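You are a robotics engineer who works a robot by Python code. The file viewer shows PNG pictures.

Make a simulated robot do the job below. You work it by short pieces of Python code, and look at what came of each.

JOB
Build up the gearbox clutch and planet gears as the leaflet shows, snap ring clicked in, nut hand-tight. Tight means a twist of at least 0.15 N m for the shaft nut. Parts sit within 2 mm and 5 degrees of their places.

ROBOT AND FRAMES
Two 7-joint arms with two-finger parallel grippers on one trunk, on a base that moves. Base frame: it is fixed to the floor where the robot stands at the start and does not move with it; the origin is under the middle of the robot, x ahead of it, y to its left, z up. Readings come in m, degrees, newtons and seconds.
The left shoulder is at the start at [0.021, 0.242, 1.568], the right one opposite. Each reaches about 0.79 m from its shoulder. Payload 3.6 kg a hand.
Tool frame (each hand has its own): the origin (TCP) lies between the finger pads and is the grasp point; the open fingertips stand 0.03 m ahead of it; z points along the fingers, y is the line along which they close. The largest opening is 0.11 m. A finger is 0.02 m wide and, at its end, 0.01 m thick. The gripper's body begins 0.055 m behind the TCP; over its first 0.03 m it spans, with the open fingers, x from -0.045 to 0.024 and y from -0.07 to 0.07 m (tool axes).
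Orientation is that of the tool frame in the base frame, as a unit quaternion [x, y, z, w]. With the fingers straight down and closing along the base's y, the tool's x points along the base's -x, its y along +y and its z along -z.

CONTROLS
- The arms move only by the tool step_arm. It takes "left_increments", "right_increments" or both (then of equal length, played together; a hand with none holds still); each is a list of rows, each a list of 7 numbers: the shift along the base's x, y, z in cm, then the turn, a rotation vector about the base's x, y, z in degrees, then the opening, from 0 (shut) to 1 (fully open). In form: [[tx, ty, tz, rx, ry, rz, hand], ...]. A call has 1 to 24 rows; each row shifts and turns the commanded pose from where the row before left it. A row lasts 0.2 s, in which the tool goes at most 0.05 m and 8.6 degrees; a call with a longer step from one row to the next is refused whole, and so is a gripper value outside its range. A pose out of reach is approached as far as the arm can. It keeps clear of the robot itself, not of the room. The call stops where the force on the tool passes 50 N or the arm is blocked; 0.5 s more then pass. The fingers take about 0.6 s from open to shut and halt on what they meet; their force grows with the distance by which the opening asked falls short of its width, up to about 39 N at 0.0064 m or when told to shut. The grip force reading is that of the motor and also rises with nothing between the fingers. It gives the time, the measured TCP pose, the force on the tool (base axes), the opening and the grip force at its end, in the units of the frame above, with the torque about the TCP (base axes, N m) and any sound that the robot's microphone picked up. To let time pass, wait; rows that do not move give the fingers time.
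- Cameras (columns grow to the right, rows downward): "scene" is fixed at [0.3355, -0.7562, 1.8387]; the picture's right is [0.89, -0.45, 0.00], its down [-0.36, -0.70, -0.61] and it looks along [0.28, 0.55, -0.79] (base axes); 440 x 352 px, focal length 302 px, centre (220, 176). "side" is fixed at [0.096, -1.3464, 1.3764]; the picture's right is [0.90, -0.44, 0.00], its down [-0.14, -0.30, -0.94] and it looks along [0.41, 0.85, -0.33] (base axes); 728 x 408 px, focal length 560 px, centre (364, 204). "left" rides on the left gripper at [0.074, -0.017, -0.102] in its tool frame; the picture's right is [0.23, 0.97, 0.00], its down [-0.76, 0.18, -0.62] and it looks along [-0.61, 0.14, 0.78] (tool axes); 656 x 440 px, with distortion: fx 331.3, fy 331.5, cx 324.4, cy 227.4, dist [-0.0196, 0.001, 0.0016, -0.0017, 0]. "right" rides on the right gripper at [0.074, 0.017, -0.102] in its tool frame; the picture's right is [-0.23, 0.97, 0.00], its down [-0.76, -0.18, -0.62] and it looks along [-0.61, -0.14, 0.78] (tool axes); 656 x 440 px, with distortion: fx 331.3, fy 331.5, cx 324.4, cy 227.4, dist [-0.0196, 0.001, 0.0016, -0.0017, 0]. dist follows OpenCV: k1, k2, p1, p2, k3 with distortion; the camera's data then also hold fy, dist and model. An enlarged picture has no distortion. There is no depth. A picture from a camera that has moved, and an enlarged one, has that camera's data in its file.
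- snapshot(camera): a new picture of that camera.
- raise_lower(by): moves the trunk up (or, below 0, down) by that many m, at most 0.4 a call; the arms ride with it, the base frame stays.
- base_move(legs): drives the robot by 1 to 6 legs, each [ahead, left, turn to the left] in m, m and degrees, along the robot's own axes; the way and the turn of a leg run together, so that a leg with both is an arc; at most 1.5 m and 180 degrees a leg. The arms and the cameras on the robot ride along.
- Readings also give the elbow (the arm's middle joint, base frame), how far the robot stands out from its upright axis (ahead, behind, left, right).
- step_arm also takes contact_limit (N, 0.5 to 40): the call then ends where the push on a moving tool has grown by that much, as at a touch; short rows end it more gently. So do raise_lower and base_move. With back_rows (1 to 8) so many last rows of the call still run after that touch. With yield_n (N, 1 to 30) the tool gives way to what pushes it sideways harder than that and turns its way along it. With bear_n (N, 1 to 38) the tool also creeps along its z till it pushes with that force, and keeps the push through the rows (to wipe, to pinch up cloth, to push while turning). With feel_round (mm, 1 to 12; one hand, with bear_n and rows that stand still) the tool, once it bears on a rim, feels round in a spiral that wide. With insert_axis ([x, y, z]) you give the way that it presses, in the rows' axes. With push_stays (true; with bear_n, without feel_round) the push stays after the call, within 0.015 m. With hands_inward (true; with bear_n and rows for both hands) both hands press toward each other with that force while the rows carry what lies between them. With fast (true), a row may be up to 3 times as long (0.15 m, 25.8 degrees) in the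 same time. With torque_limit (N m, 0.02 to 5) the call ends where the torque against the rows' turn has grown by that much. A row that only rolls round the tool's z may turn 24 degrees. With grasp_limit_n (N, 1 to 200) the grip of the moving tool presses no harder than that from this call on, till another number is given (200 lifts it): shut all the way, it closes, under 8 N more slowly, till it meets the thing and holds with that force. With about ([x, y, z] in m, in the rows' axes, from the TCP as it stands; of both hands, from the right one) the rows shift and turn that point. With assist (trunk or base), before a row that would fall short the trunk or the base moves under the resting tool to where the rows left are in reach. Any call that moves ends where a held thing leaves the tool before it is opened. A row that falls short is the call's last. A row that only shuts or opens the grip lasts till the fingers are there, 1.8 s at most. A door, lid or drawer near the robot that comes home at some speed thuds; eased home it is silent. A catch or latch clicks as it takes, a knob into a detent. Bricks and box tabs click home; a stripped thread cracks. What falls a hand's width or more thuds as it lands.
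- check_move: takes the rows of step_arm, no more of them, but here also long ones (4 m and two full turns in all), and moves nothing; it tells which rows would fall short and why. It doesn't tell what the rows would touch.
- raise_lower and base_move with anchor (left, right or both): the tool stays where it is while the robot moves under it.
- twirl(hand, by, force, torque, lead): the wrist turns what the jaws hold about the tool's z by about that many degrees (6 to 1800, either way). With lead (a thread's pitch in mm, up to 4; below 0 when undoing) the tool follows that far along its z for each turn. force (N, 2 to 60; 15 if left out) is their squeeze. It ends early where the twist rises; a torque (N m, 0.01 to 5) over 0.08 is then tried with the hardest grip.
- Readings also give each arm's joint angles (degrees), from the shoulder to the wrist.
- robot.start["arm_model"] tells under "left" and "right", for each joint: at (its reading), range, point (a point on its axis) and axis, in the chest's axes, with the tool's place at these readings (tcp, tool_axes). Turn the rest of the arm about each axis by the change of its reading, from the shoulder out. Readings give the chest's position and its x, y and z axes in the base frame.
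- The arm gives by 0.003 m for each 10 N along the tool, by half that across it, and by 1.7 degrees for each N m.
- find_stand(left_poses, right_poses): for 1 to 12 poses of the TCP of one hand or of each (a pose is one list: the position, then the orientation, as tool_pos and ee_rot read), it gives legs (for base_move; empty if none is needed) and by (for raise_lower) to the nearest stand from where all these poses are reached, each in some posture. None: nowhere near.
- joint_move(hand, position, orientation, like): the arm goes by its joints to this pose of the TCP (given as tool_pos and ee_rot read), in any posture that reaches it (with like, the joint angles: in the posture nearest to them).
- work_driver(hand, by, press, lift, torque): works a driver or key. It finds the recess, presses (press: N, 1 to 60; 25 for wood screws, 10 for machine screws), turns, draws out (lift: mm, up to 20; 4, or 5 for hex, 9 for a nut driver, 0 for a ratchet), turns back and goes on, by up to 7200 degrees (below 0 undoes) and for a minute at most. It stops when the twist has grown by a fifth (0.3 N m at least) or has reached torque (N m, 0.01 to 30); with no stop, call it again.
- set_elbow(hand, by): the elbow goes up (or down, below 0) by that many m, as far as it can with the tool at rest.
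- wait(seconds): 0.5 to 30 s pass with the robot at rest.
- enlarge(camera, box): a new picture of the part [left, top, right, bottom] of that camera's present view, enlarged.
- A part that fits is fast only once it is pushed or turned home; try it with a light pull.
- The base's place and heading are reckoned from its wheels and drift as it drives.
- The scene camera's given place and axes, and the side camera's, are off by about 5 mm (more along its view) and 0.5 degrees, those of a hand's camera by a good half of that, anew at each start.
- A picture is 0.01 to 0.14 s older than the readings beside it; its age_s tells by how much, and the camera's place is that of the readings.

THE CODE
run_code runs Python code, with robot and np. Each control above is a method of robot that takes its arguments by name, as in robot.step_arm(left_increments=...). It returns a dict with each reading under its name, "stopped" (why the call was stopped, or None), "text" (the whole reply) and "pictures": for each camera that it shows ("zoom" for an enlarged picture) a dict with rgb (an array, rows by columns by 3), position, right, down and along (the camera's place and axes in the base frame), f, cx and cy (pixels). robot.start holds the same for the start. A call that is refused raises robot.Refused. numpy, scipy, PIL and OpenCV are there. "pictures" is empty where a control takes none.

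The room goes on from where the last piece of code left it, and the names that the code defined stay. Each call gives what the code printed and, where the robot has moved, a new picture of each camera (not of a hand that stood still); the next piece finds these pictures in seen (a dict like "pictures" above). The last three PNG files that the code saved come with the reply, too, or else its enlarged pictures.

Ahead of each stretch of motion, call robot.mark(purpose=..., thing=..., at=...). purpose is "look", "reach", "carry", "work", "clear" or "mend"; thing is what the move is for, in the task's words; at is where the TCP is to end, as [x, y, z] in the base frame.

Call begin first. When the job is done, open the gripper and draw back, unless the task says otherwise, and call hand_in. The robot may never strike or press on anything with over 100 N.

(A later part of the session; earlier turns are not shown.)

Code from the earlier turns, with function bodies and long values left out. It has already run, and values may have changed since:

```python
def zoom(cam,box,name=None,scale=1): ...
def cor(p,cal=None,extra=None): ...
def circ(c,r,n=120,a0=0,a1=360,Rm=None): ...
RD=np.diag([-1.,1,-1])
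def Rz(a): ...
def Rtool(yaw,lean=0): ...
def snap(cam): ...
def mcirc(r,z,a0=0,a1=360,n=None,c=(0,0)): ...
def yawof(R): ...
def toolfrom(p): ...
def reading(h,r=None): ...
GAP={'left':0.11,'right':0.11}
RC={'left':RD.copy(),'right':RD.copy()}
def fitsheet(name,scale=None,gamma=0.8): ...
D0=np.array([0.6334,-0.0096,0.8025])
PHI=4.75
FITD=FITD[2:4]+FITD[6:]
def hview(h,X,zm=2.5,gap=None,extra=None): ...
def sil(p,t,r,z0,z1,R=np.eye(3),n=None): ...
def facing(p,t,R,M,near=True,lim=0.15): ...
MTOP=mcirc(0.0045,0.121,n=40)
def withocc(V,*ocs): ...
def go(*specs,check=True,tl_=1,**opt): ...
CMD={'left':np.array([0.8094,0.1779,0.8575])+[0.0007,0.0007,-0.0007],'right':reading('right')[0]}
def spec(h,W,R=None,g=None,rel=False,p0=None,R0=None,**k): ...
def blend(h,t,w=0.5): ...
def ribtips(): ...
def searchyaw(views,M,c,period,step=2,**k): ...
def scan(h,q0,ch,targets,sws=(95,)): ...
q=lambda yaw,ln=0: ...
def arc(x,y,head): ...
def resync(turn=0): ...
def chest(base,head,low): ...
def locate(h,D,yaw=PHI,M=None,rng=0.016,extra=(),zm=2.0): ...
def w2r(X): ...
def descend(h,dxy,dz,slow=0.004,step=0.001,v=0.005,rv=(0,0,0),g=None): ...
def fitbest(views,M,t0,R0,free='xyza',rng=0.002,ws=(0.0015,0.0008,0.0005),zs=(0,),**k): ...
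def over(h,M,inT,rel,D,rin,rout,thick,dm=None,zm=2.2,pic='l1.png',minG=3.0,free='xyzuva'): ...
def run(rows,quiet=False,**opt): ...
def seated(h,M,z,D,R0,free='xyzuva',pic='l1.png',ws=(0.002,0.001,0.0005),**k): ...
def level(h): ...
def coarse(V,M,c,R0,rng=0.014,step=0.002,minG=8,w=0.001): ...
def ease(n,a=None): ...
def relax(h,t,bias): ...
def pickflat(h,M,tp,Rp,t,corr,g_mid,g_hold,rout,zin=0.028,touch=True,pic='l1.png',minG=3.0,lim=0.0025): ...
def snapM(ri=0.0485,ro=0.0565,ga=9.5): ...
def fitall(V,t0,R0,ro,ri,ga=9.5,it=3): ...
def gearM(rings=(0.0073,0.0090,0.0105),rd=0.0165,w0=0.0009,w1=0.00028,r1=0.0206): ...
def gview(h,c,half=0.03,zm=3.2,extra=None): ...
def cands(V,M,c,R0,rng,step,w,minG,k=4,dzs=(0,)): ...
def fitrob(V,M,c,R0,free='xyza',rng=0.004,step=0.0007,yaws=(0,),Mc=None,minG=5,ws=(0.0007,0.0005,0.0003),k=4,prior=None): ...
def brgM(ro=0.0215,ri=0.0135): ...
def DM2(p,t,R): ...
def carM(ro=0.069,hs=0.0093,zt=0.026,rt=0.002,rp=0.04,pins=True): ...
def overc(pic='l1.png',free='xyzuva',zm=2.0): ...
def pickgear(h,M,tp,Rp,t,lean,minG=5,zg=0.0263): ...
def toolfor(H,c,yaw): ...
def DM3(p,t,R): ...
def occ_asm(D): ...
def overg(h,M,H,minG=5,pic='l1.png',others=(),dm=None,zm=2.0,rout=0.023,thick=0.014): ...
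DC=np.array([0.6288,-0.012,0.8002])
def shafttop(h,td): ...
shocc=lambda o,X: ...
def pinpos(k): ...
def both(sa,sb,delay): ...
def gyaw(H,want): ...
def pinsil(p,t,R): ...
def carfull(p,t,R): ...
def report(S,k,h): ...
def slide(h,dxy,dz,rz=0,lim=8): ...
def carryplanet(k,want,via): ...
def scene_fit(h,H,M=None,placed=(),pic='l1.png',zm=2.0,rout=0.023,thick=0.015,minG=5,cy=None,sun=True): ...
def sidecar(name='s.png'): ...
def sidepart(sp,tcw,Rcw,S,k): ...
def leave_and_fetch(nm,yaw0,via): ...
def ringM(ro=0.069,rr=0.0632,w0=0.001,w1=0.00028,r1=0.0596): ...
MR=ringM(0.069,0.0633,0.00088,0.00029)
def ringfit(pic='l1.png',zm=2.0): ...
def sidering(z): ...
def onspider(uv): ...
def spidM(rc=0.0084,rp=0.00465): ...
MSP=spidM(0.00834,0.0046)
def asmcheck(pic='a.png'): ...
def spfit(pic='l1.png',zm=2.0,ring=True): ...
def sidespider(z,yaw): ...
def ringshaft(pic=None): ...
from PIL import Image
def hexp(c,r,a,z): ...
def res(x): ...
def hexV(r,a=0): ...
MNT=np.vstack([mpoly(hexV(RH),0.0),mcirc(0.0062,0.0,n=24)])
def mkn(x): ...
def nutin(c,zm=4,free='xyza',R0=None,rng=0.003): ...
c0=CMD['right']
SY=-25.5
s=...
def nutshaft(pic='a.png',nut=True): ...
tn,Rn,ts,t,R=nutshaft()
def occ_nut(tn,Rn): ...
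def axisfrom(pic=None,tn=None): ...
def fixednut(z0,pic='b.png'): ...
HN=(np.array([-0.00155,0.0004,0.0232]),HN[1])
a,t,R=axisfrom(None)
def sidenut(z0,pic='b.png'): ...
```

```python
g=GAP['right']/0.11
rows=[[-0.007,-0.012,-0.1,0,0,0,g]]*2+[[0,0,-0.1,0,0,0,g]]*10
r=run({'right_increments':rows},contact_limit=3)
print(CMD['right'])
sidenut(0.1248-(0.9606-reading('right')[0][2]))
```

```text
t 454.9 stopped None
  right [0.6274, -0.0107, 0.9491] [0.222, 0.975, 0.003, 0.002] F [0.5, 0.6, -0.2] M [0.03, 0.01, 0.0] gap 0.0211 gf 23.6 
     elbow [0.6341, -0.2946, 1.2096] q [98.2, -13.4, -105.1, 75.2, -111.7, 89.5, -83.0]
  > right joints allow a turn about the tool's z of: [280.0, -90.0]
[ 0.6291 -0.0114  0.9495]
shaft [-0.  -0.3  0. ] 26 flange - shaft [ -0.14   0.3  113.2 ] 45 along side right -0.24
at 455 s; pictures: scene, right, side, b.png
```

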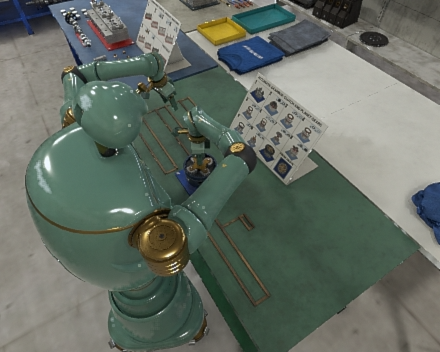

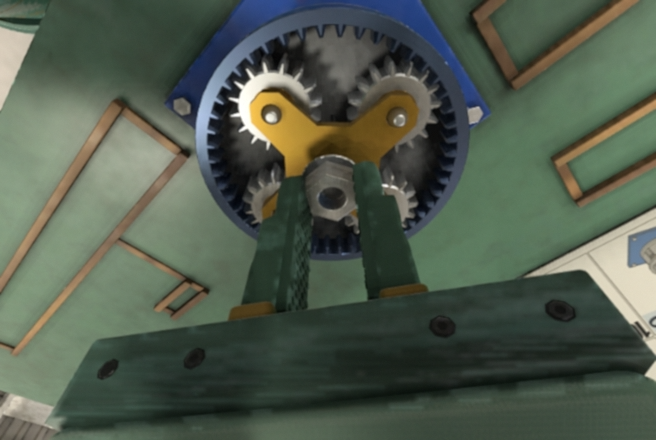

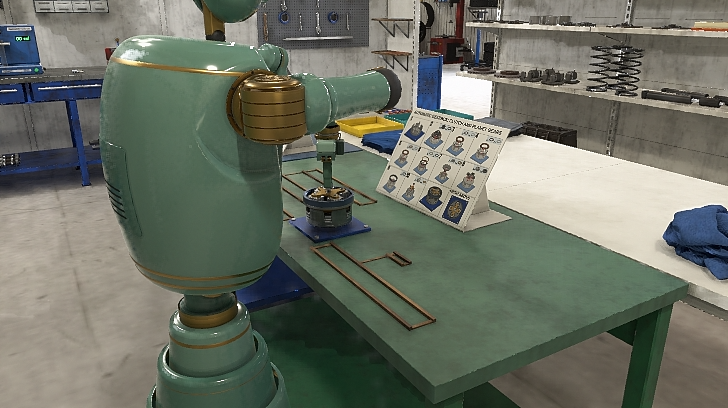

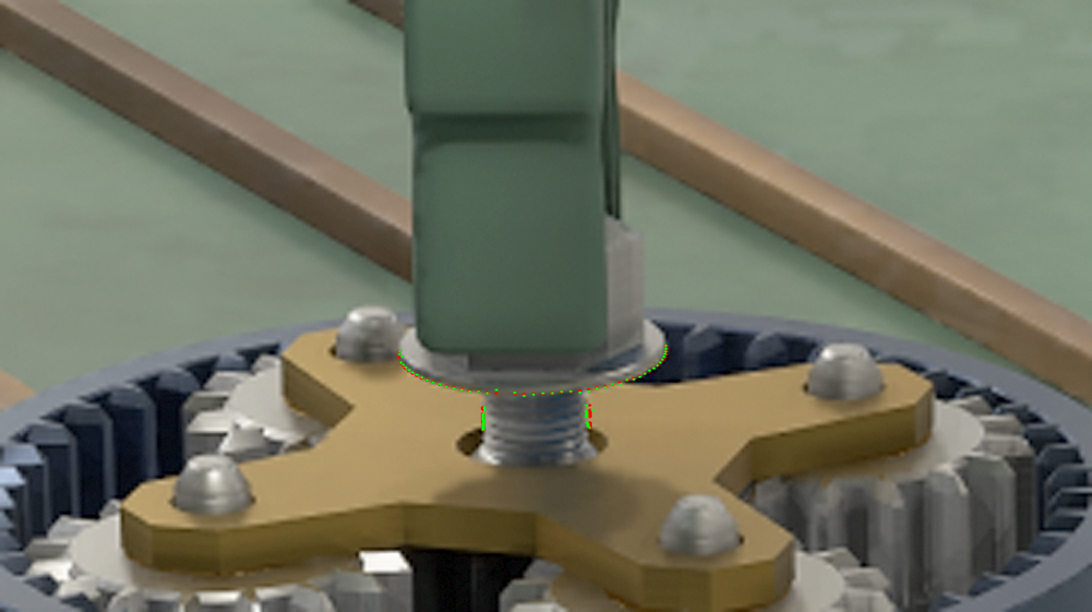

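```python
rows=[[0,0,-0.1,0,0,0,g]]*13
r=run({'right_increments':rows},contact_limit=3)
print(CMD['right'])
def flange(z0,pic='b.png'):
    sd=cor(zoom('side',[319,178,339,194])); VV=[(sd,None)]
    s0=D0+[0.0004,0.0006,-0.0008]
    t3,R3,i3=fitbest(VV,lambda p,t,R:facing(p,t,R,mcirc(0.015,0,n=90),lim=-0.15),s0+[0,0,z0],np.eye(3),free='xz',ws=(0.0012,0.0006,0.0004),rng=0.0002,minG=3,zs=(-0.001,0,0.001))
    e=t3-s0; print('flange - shaft',(e*1000).round(2),i3['inl'],'along side right %.2f'%(e[:2]@[0.928,-0.373]*1000))
    fitsheet(pic,scale=1.5,gamma=0.7); return e
e=flange(0.1248-(0.9606-reading('right')[0][2]))
```

```text
t 456.3 stopped stopped in row 5 (right hand): the force on the tool changed by as much as was asked; the commanded pose now lies on the row's line, as far along as the tool got
  right [0.6273, -0.0119, 0.9463] [0.222, 0.975, 0.003, 0.002] F [-0.3, 3.1, -1.6] M [0.05, -0.05, 0.0] gap 0.0211 gf 23.0 
     elbow [0.6314, -0.2926, 1.2078] q [97.9, -13.5, -105.3, 74.8, -111.7, 89.2, -83.1]
  > right joints allow a turn about the tool's z of: [280.0, -90.0]
  > stopped in row 5 (right hand): the force on the tool changed by as much as was asked; the commanded pose now lies on the row's line, as far along as the tool got
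[ 0.6291 -0.0114  0.9463]
flange - shaft [  0.1    0.   109.67] 48 along side right 0.10
at 456 s; pictures: scene, right, side, b.png
```

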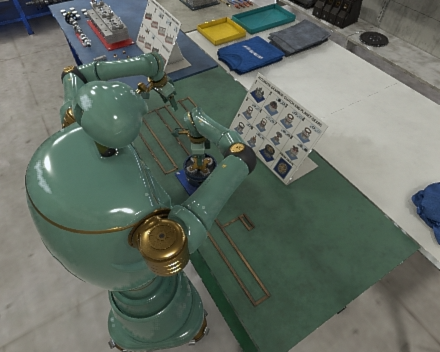

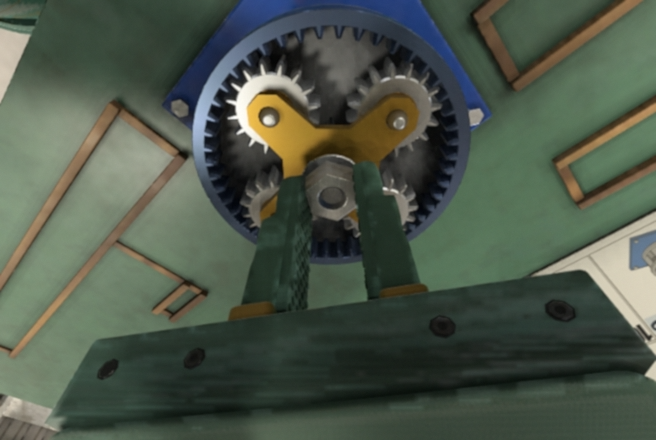

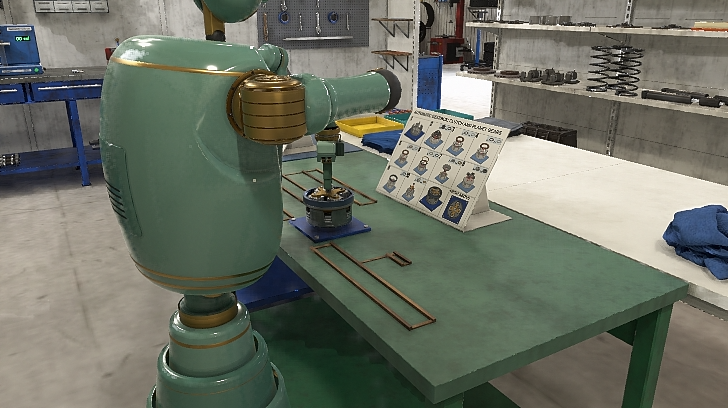

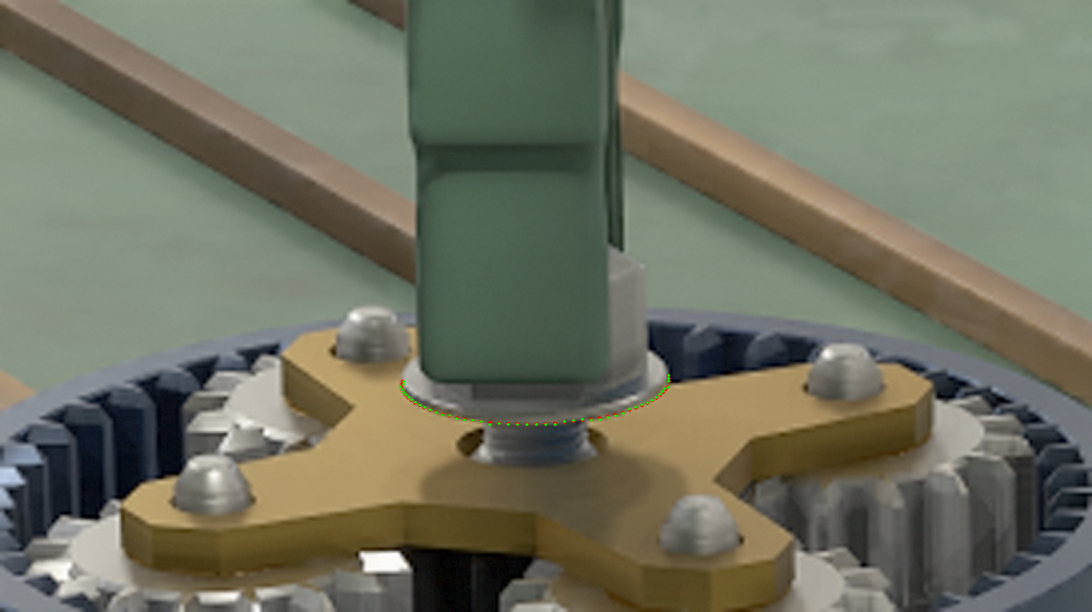

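```python
rows=[[0,0.02,-0.05,0,0,0,g]]*2+[[0,0,-0.1,0,0,0,g]]*8
r=run({'right_increments':rows},contact_limit=5)
print(CMD['right'])
e=flange(0.1097-(0.9463-reading('right')[0][2]))
```

```text
t 457.7 stopped stopped in row 4 (right hand): the force on the tool changed by as much as was asked; the commanded pose now lies on the row's line, as far along as the tool got
  right [0.6273, -0.0118, 0.9463] [0.222, 0.975, 0.003, 0.002] F [1.1, 2.1, -1.6] M [0.04, 0.01, -0.01] gap 0.0211 gf 23.2 
     elbow [0.6314, -0.2926, 1.2078] q [97.9, -13.6, -105.4, 74.8, -111.7, 89.2, -83.0]
  > right joints allow a turn about the tool's z of: [280.0, -90.0]
  > stopped in row 4 (right hand): the force on the tool changed by as much as was asked; the commanded pose now lies on the row's line, as far along as the tool got
[ 0.6291 -0.0114  0.9463]
flange - shaft [  0.03  -0.2  109.73] 48 along side right 0.10
at 458 s; pictures: scene, side, b.png
```

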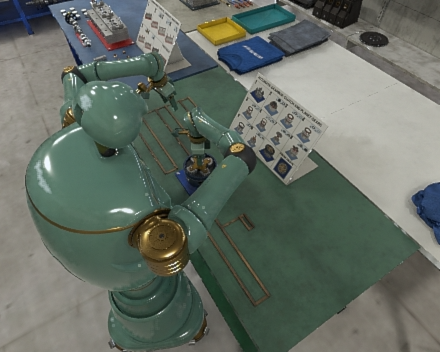

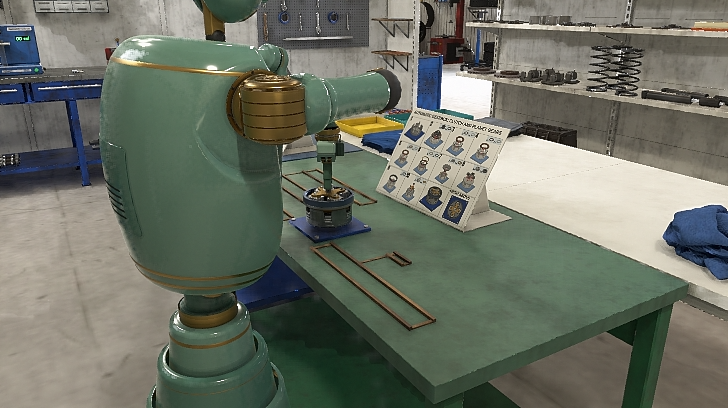

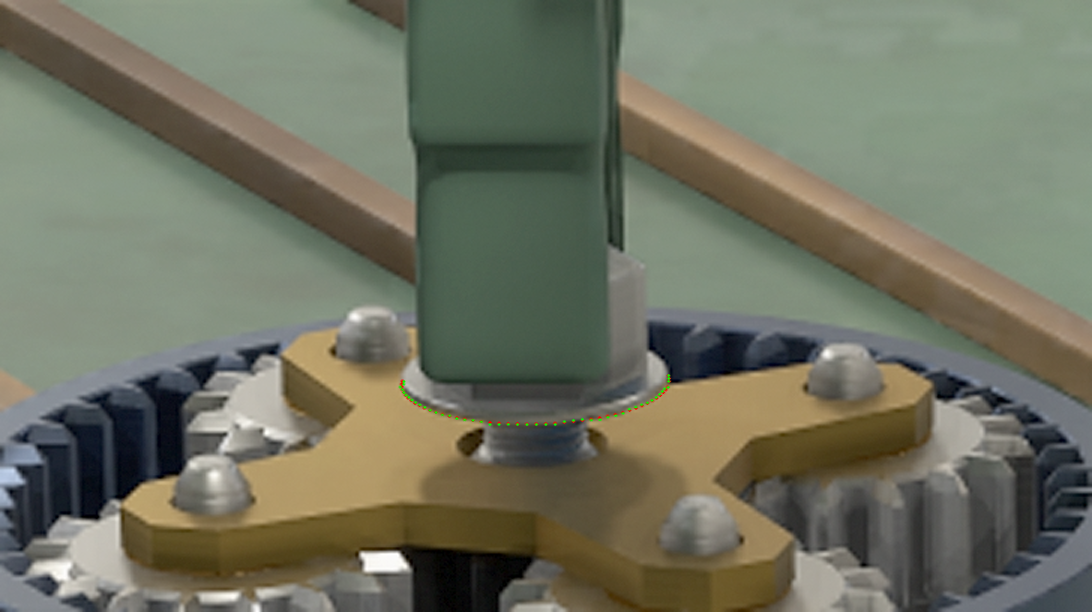

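```python
robot.mark(purpose='work',thing='shaft nut',at=[0.6288,-0.0122,0.9395])
Rr=reading('right')[1]; ax=RC['right'][:,2]; print(ax, Rr[:,2])
ab=Rr@np.array([-0.00145,0.0003,0.030])
rows=[[0,0,0,*(np.array([0,0,-1.0])*a_),g] for a_ in [12]+[22]*10+[8]]
try:
    r=run({'right_increments':rows},about=[float(x) for x in ab],bear_n=3,torque_limit=0.2)
    print(r['text'])
    e=flange(0.1088)
except robot.Refused as ex: print('refused',ex)
```

```text
[ 0.  0. -1.] [ 0.0052  0.005  -1.    ]
t 460.5 stopped None
  right [0.628, -0.014, 0.9451] [0.735, -0.678, -0.002, 0.0] F [-0.7, -2.2, 3.9] M [-0.02, -0.02, 0.04] gap 0.0211 gf 23.1 
     elbow [0.6257, -0.3048, 1.1306] q [80.9, -11.8, -85.9, 74.4, -144.3, 113.0, 143.3]
  > right joints allow a turn about the tool's z of: [40.0, -330.0]
time: 460.5
left_tool_pos: [0.6112, 0.241, 1.0497]
left_ee_rot: [-0.127, 0.983, 0.015, 0.129]
left_contact_force: [0.0, 0.0, 0.1]
left_wrist_torque: [-0.02, -0.01, -0.02]
left_finger_gap: 0.0598
left_finger_force: 0.0
left_joint angles: [64.0, 78.6, -48.9, 120.6, 113.6, -109.0, 78.6]
left_elbow: [0.3021, 0.3421, 1.1842]
right_tool_pos: [0.628, -0.014, 0.9451]
right_ee_rot: [0.735, -0.678, -0.002, 0.0]
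right_contact_force: [-0.7, -2.2, 3.9]
right_wrist_torque: [-0.02, -0.02, 0.04]
right_finger_gap: 0.0211
right_finger_force: 23.1
right_joint angles: [80.9, -11.8, -85.9, 74.4, -144.3, 113.0, 143.3]
right_elbow: [0.6257, -0.3048, 1.1306]
right joints allow a turn about the tool's z of: [40.0, -330.0]
trunk travel left (down, up): [-0.327, 0.436]
robot x, y, heading: [0.2541, -0.213, 10.1]
stands out: [0.464, 0.317, 0.614, 0.305]
chest position: [0.298, -0.2082, 1.2142]
chest axes: [[0.9777, 0.1691, -0.1243], [-0.1704, 0.9854, -0.0001], [0.1225, 0.0213, 0.9922]]
flange - shaft [  0.01   0.   108.54] 47 along side right 0.01
at 460 s; pictures: scene, right, side, b.png
```

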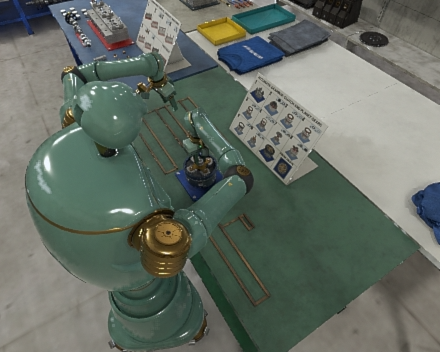

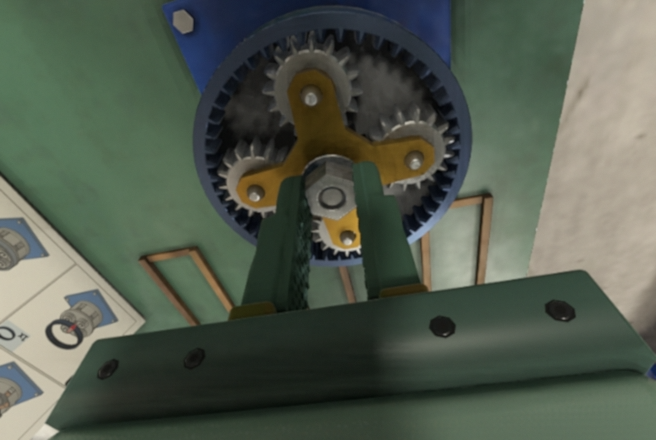

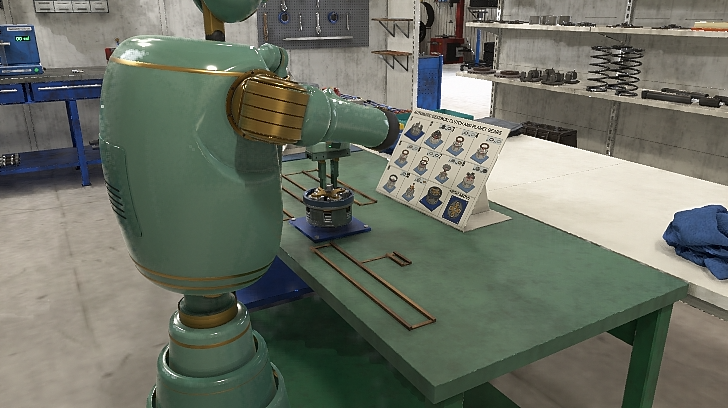

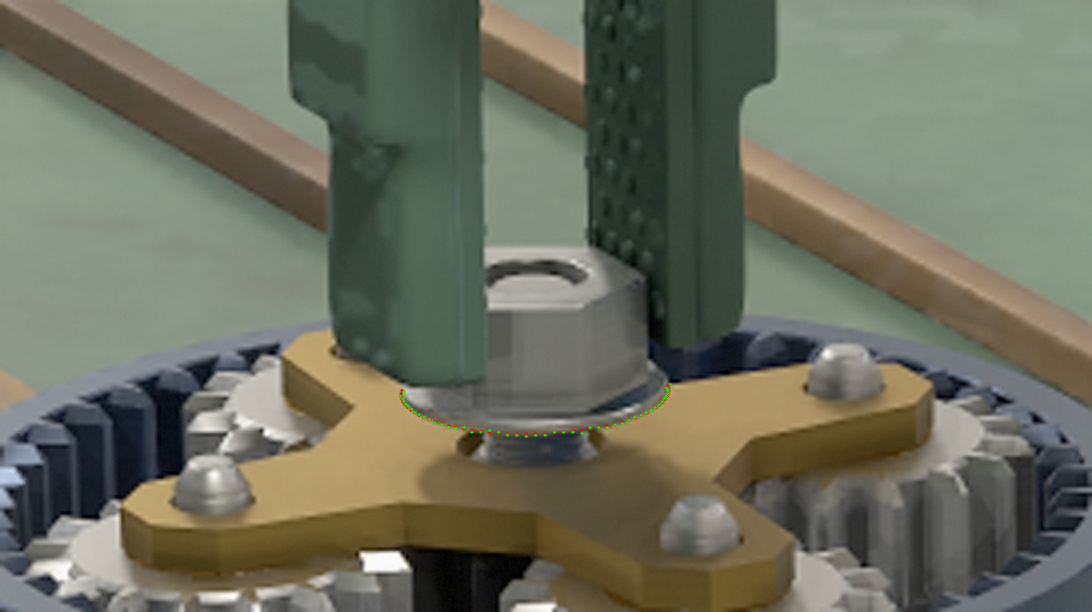

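```python
go_=0.032/0.11
rows=[[0,0,0.05,0,0,0,0.026/0.11],[0,0,0.04,0,0,0,go_]]
seq=[14]+[23]*9+[19]
rows+=[[-0.05/len(seq),0.12/len(seq),0,0,0,a_,go_] for a_ in seq]
r=run({'right_increments':rows})
print(yawof(RC['right']@RD.T))
t,R=reading('right'); 
def nutnow(z0,yaw):
    V,t,R=gview('right',np.array([0.629,-0.012,0.8+z0+0.008]),zm=4)
    best=None
    for a_ in (-20,-10,0,10,20,30):
        try: o=fitrob(V,MNT,np.r_[t[:2],0.7995+z0+0.0133],Rz(yaw+a_),Mc=MNT,free='xyza',rng=0.002,step=0.0007,minG=3,k=2)
        except Exception: continue
        if best is None or o[2]['inl']>best[2]['inl']: best=o; FD=list(FITD)
    tn,Rn,info=best; globals()['FITD']=FD
    print('nut in tool',(R.T@(tn-t)*1000).round(2),'nut yaw - tool yaw %.1f'%((yawof(Rn)-yawof(R@RD.T)+30)%60-30),info); fitsheet('a.png'); return tn,Rn
tn,Rn=nutnow(0.1085,-25.5)
a,t,R=axisfrom(None,tn)
e=flange(0.1085)
```

```text
t 463.8 stopped None
  right [0.6289, -0.0129, 0.9439] [0.219, 0.976, 0.002, 0.0] F [-0.6, 0.1, 0.1] M [-0.01, -0.02, 0.0] gap 0.0323 gf 0.1 
     elbow [0.6335, -0.2869, 1.2174] q [100.6, -14.5, -108.8, 74.3, -106.2, 85.5, -82.7]
  > right joints allow a turn about the tool's z of: [280.0, -90.0]
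-25.49999999999997
nut in tool [-0.38 -0.25 23.05] nut yaw - tool yaw 0.1 {'n': 84, 'found': 83, 'inl': 83, 'rms': 0.135}
axis by ring [ 0.6298 -0.0115  0.8001] 604 yaw 4.14 by spider [ 0.6298 -0.0116  0.7999] 212 yaw 5.13
shaft top - nut bottom [-0.76  0.6  13.1 ] in tool [  0.91   0.25 -13.11] | axis - tool [-0.5   0.22]
flange - shaft [  0.02   0.   108.6 ] 46 along side right 0.02
at 464 s; pictures: scene, right, side, a.png, b.png
```

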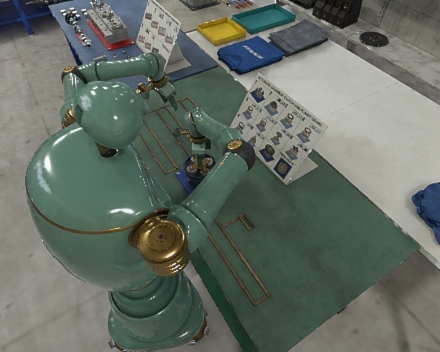

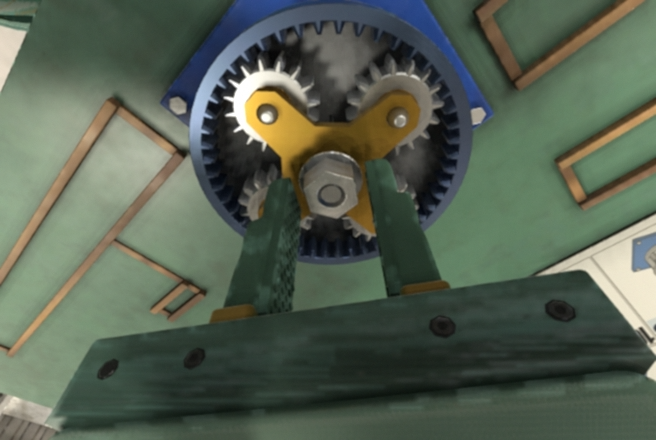

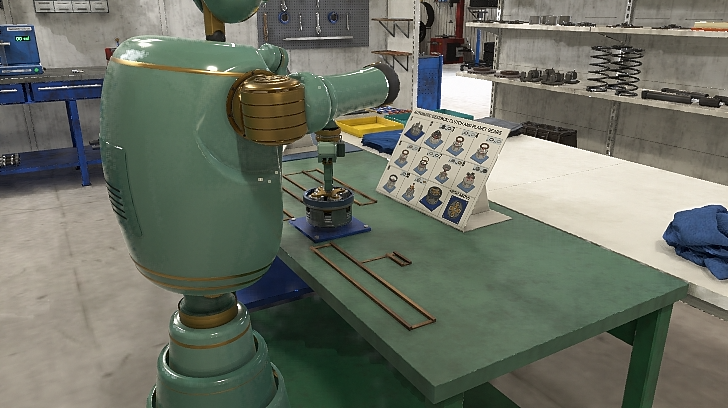

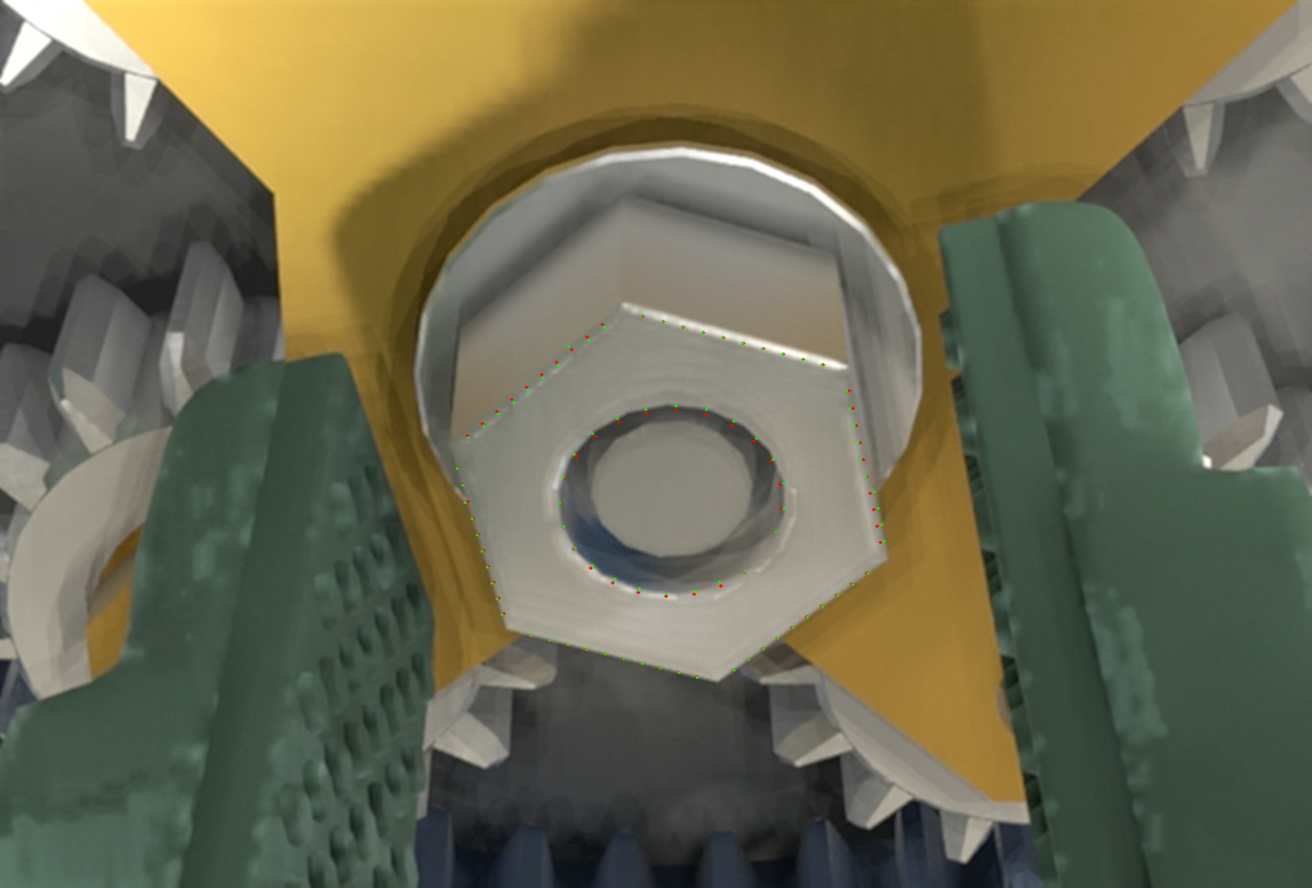

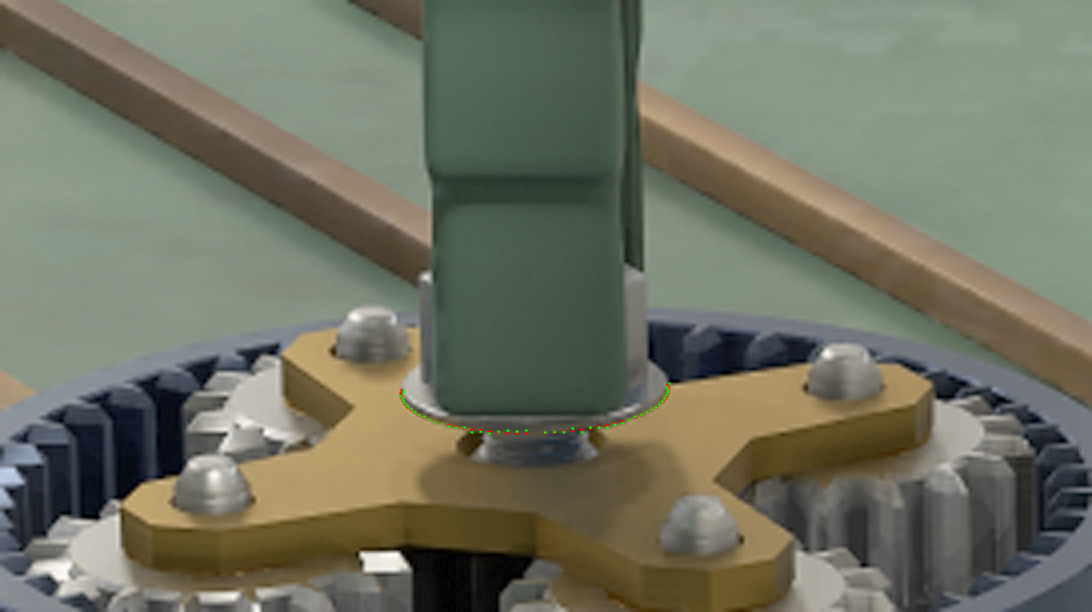

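```python
r=robot.twirl(hand='right',by=1800,force=20,torque=0.3,lead=1.75); LAST=r
print(r['text'])
resync()
e=flange(0.1025)
```

```text
time: 534.2
left_tool_pos: [0.6115, 0.2413, 1.0494]
left_ee_rot: [-0.127, 0.983, 0.015, 0.129]
left_contact_force: [-1.3, 1.0, -0.2]
left_mean force: [-0.1, 0.16, 0.13]
left_wrist_torque: [0.01, -0.03, -0.02]
left_finger_gap: 0.0598
left_finger_force: 0.0
left_joint angles: [64.1, 78.6, -48.9, 120.6, 113.8, -109.1, 78.7]
left_elbow: [0.3047, 0.3426, 1.1823]
right_tool_pos: [0.6292, -0.0137, 0.9373]
right_ee_rot: [0.902, 0.432, 0.005, -0.004]
right_contact_force: [0.2, 1.1, 0.8]
right_mean force: [-0.13, 0.19, 0.36]
right_wrist_torque: [-0.02, -0.05, -0.02]
right_finger_gap: 0.0339
right_finger_force: 0.1
right_joint angles: [102.5, -14.9, -112.2, 75.1, -101.7, 80.4, 22.7]
right_elbow: [0.6302, -0.2868, 1.2256]
trunk travel left (down, up): [-0.326, 0.437]
robot x, y, heading: [0.2541, -0.213, 10.1]
stands out: [0.496, 0.317, 0.614, 0.307]
chest position: [0.2976, -0.2084, 1.2125]
chest axes: [[0.9776, 0.1691, -0.1254], [-0.1705, 0.9854, -0.0003], [0.1235, 0.0216, 0.9921]]
fingers rolled: 1239.0
strokes: 9
stopped: the twist at the wrist rose to the torque asked for
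Traceback (most recent call last):
  File "code207", line 3, in <module>
    resync()
    ~~~~~~^^
  File "code60", line 6, in resync
    CMD[h]=reading(h)[0]; RC[h]=Rtool(yawof(reading(h)[1]@RD)) if abs(RC[h][2,2])>0.9999 else reading(h)[1]
           ~~~~~~~^^^
numpy._core._exceptions._UFuncNoLoopError: ufunc 'add' did not contain a loop with signature matching types (dtype('float64'), dtype('<U9')) -> None
at 534 s; pictures: scene, right, side
```

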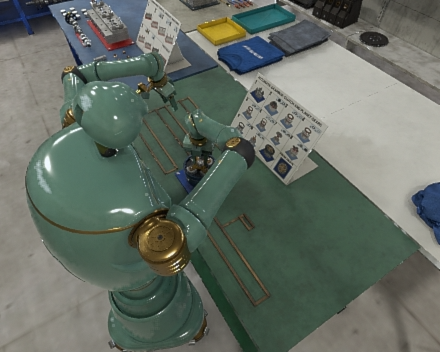

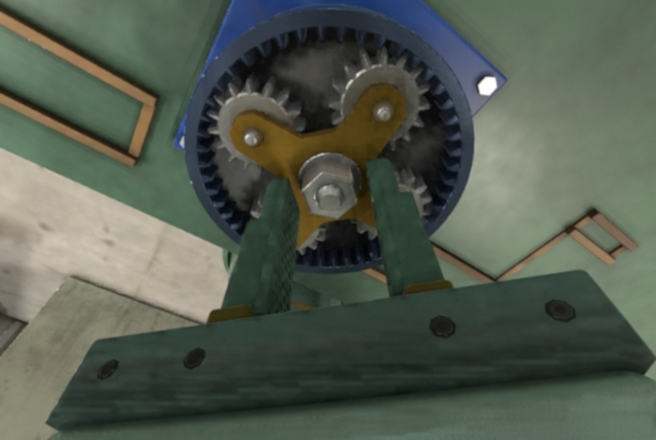

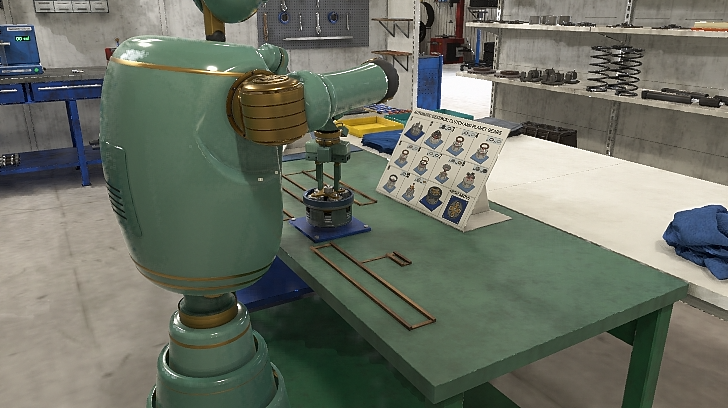

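```python
t,R=reading('right'); CMD['right']=t+[0.0012,0.0012,0]; RC['right']=Rtool(yawof(R@RD.T)); GAP['right']=0.034
print(t,yawof(R@RD.T),np.degrees(R[:2,2]))
e=flange(0.1025)
tn,Rn=nutnow(0.102,-128)
a,t,R=axisfrom('c.png',tn)
print('nut top above drum base',(tn[2]-a[2])*1000)
```

```text
[ 0.6292 -0.0137  0.9373] -128.81818634384783 [0.3187 0.6608]
flange - shaft [  0.16   0.   102.44] 44 along side right 0.14
nut in tool [ 0.83 -0.61 21.02] nut yaw - tool yaw 3.4 {'n': 84, 'found': 77, 'inl': 77, 'rms': 0.059}
axis by ring [ 0.6264 -0.0114  0.7997] 543 yaw 3.64 by spider [ 0.6261 -0.0116  0.7989] 206 yaw 4.59
shaft top - nut bottom [-0.73 -0.48 17.18] in tool [ -0.6   -0.36 -17.18] | axis - tool [-0.66  0.64]
nut top above drum base 117.12288611264488
at 534 s; pictures: b.png, a.png, c.png
```

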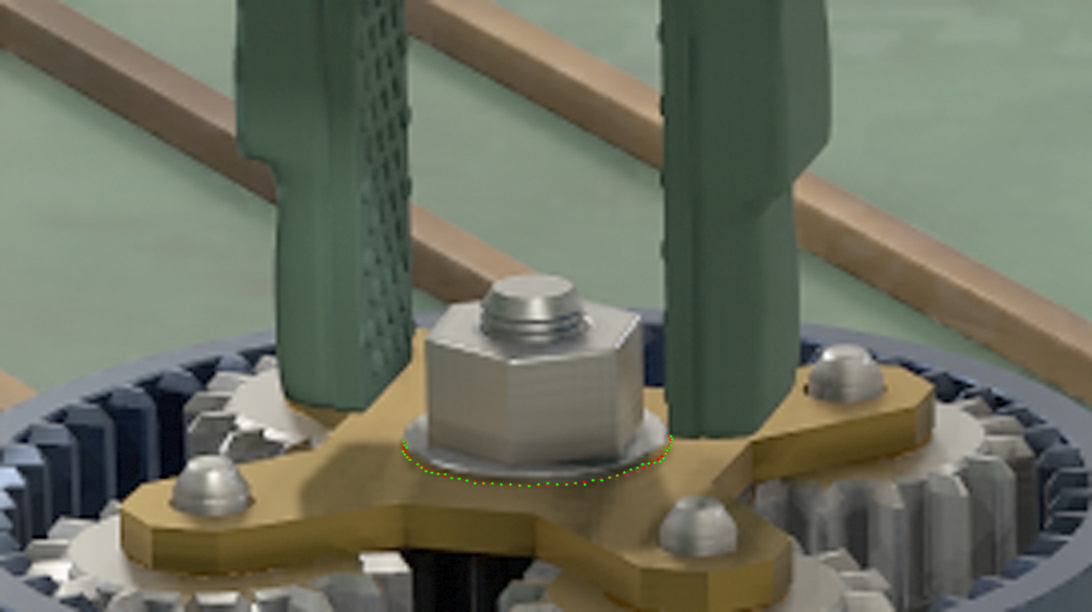

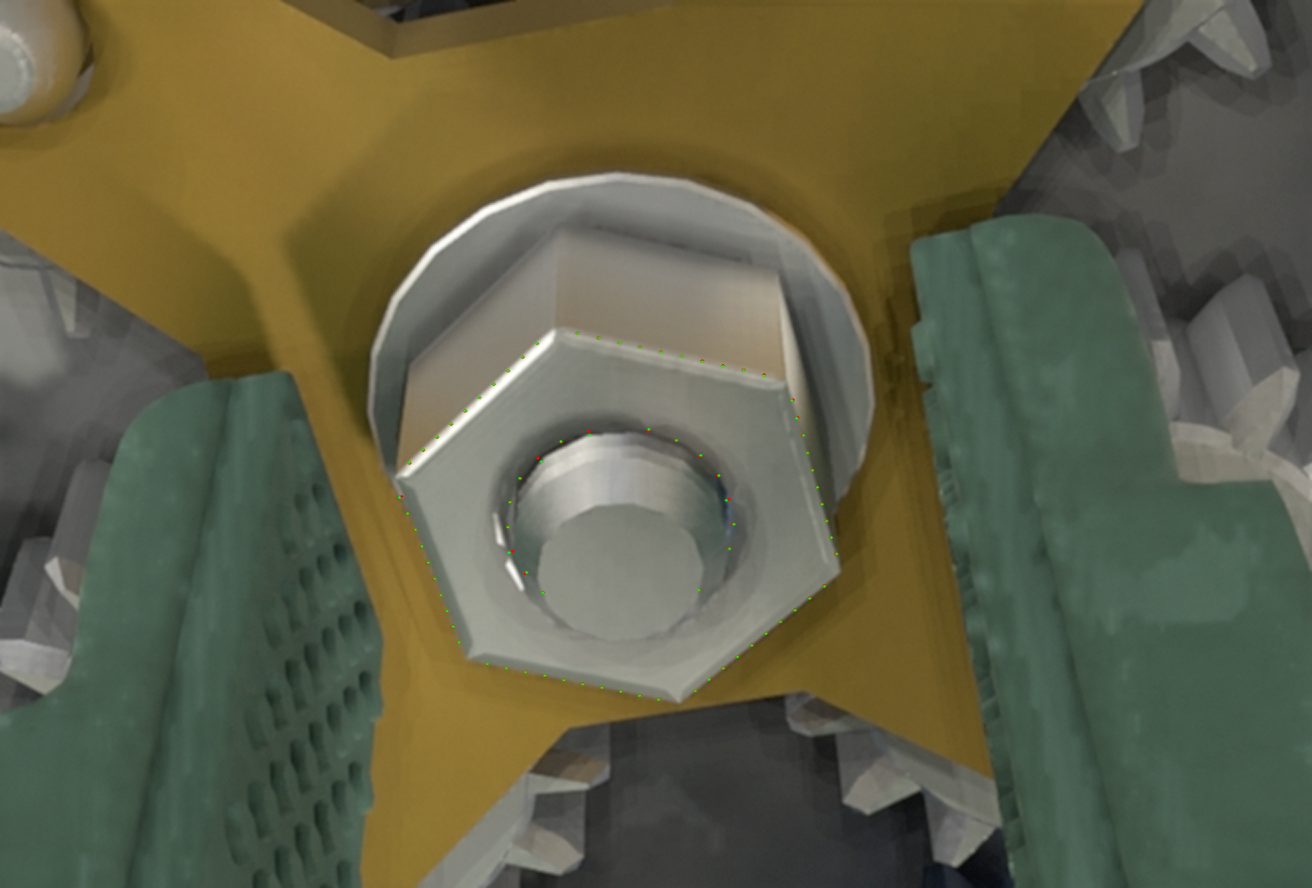

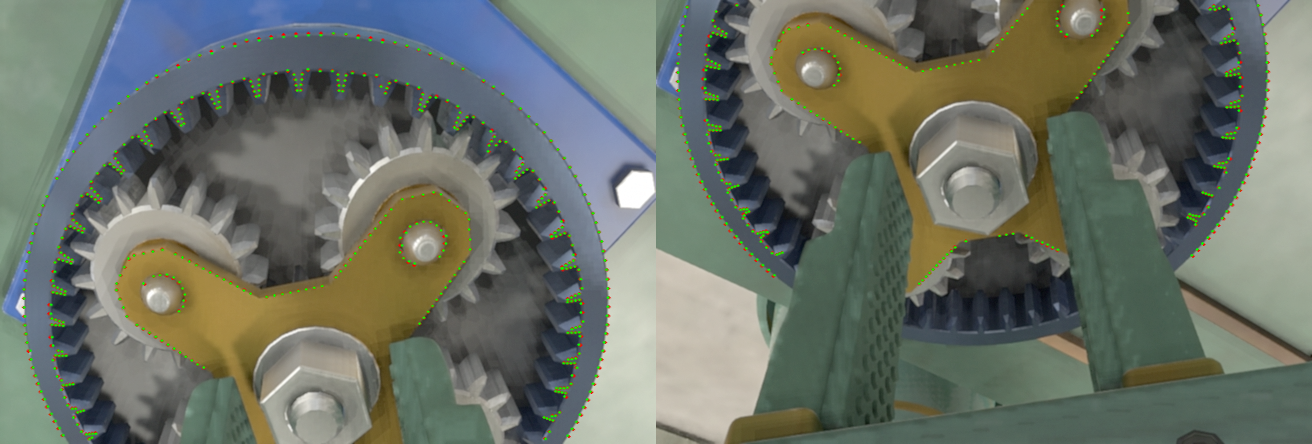

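```python
sd=cor(zoom('side',[322,184,336,194]))
from PIL import ImageDraw
im=Image.fromarray((255*(sd['rgb']/255.)**0.7).astype(np.uint8)).resize((sd['rgb'].shape[1]*2,sd['rgb'].shape[0]*2),Image.BICUBIC); im.save('a.png')
s0=D0+[0.0004,0.0006,-0.0008]
t3,R3,i3=fitbest([(cor(zoom('side',[315,176,343,196])),None),(cor(zoom('scene',[186,152,214,174])),None)],MSP,s0+[0,0,0.102],Rz(PHI+0.3),free='xyza',ws=(0.0008,0.0005),rng=0.0005,minG=3)
print('spider',((t3-s0)*1000).round(2),i3['inl'],i3['found'],yawof(R3)-PHI); fitsheet('b.png',scale=1.3,gamma=0.7)
zoom('side',[372,104,512,234],'c.png');
```

```text
spider [ -0.62  -0.3  102.46] 365 399 0.27256597658767845
at 534 s; pictures: a.png, b.png, c.png
```

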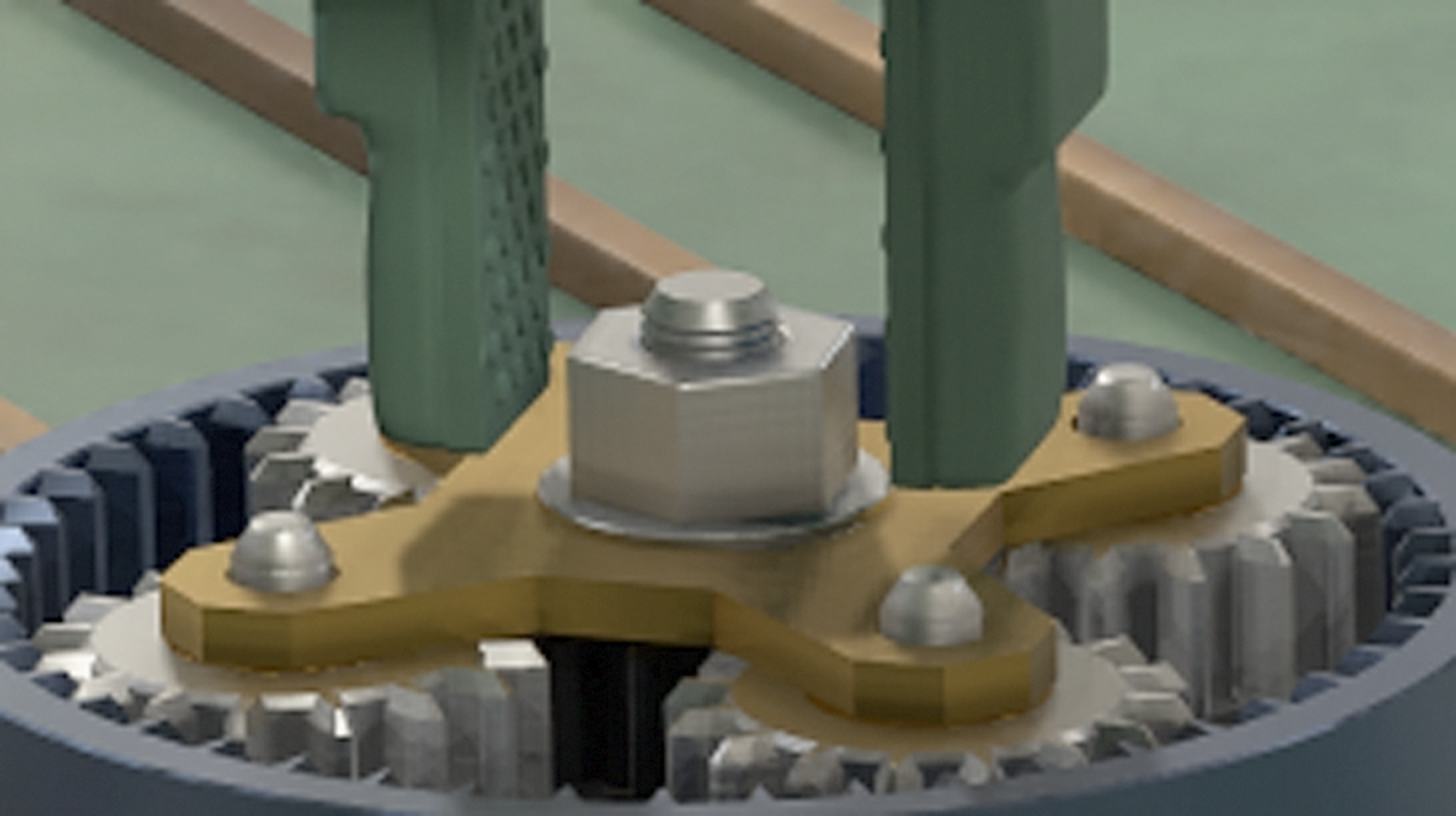

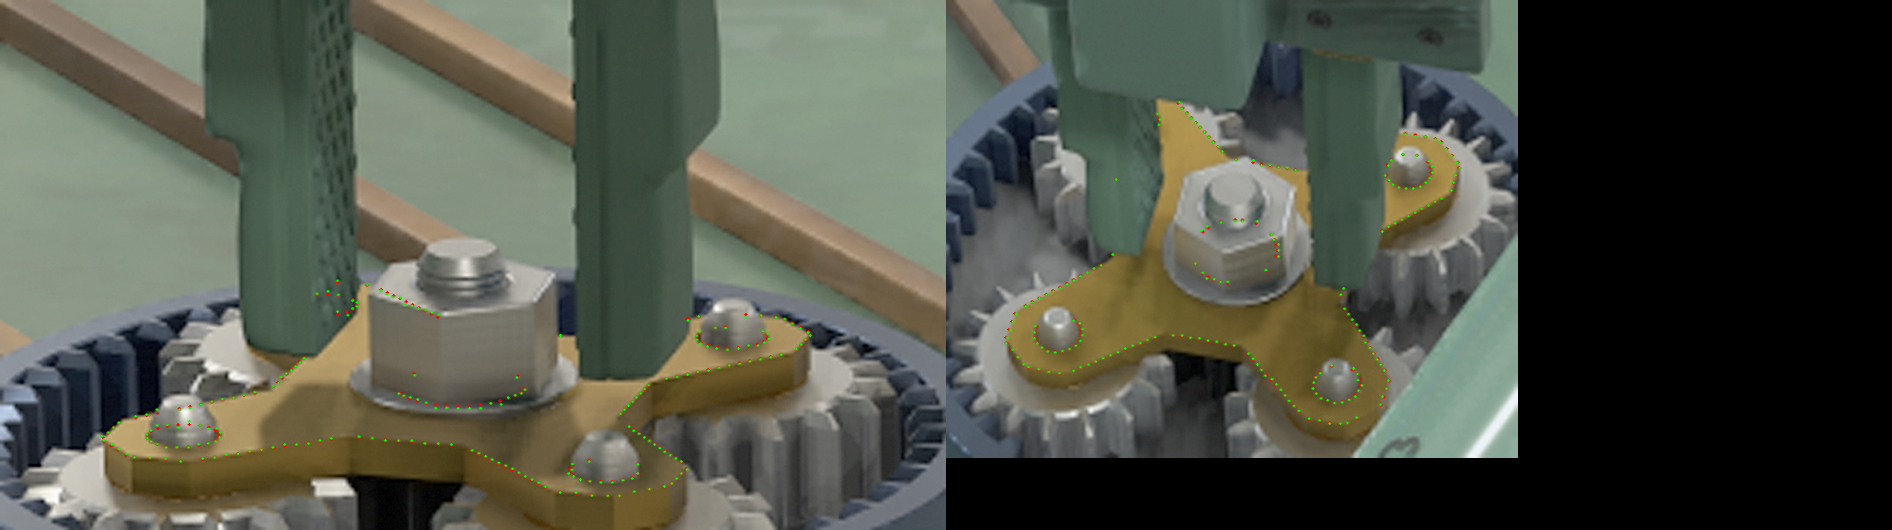

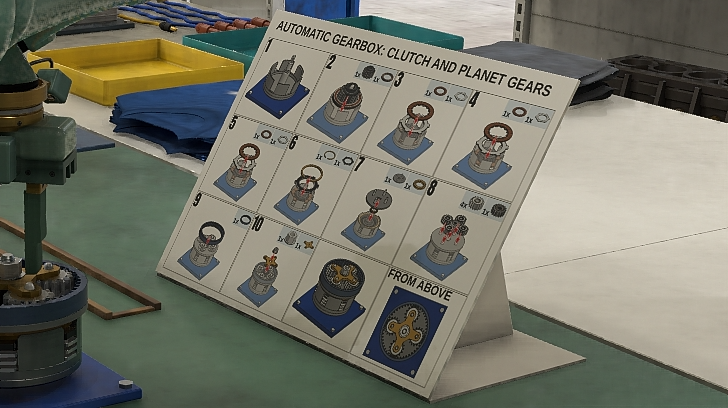

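```python
HN=('left','right')
c0=CMD['right']
robot.mark(purpose='clear',thing='shaft nut',at=[0.58,-0.17,1.07])
s=spec('right',[[c0[0],c0[1],1.0],[0.58,-0.17,1.07]],g=0.08,rad=0.03,gwin=(0.3,1.0))
r=go(s)
asmcheck('a.png')
zoom('side',[296,174,364,236],'b.png'); zoom('scene',[168,140,236,200],'c.png');
```

```text
t 536.6 stopped None
  right [0.577, -0.1712, 1.0714] [0.901, 0.433, 0.007, -0.006] F [0.8, 0.8, -0.1] M [-0.03, 0.01, 0.0] gap 0.0797 gf 0.0 
     elbow [0.6468, -0.4462, 1.3345] q [121.6, 14.7, -102.0, 120.4, -97.9, 87.0, 34.0]
  > right joints allow a turn about the tool's z of: [140.0, -200.0]
ring [ 0.06  0.98 96.04] -0.85 1027 1230
shaft [ 0.26  0.39 -0.73] 56 59
planet 0 [-1.17 -0.67 -0.32] -0.94 164 224
planet 1 [0.11 0.71 0.18] -1.85 140 220
planet 2 [ 0.05 -0.84 -0.17] -2.10 224 327
planet 3 [-0.16  0.36  0.56] 0.76 296 412
ring - shaft [-0.2   0.59 96.77]
at 537 s; pictures: scene, right, side, a.png, b.png, c.png
```

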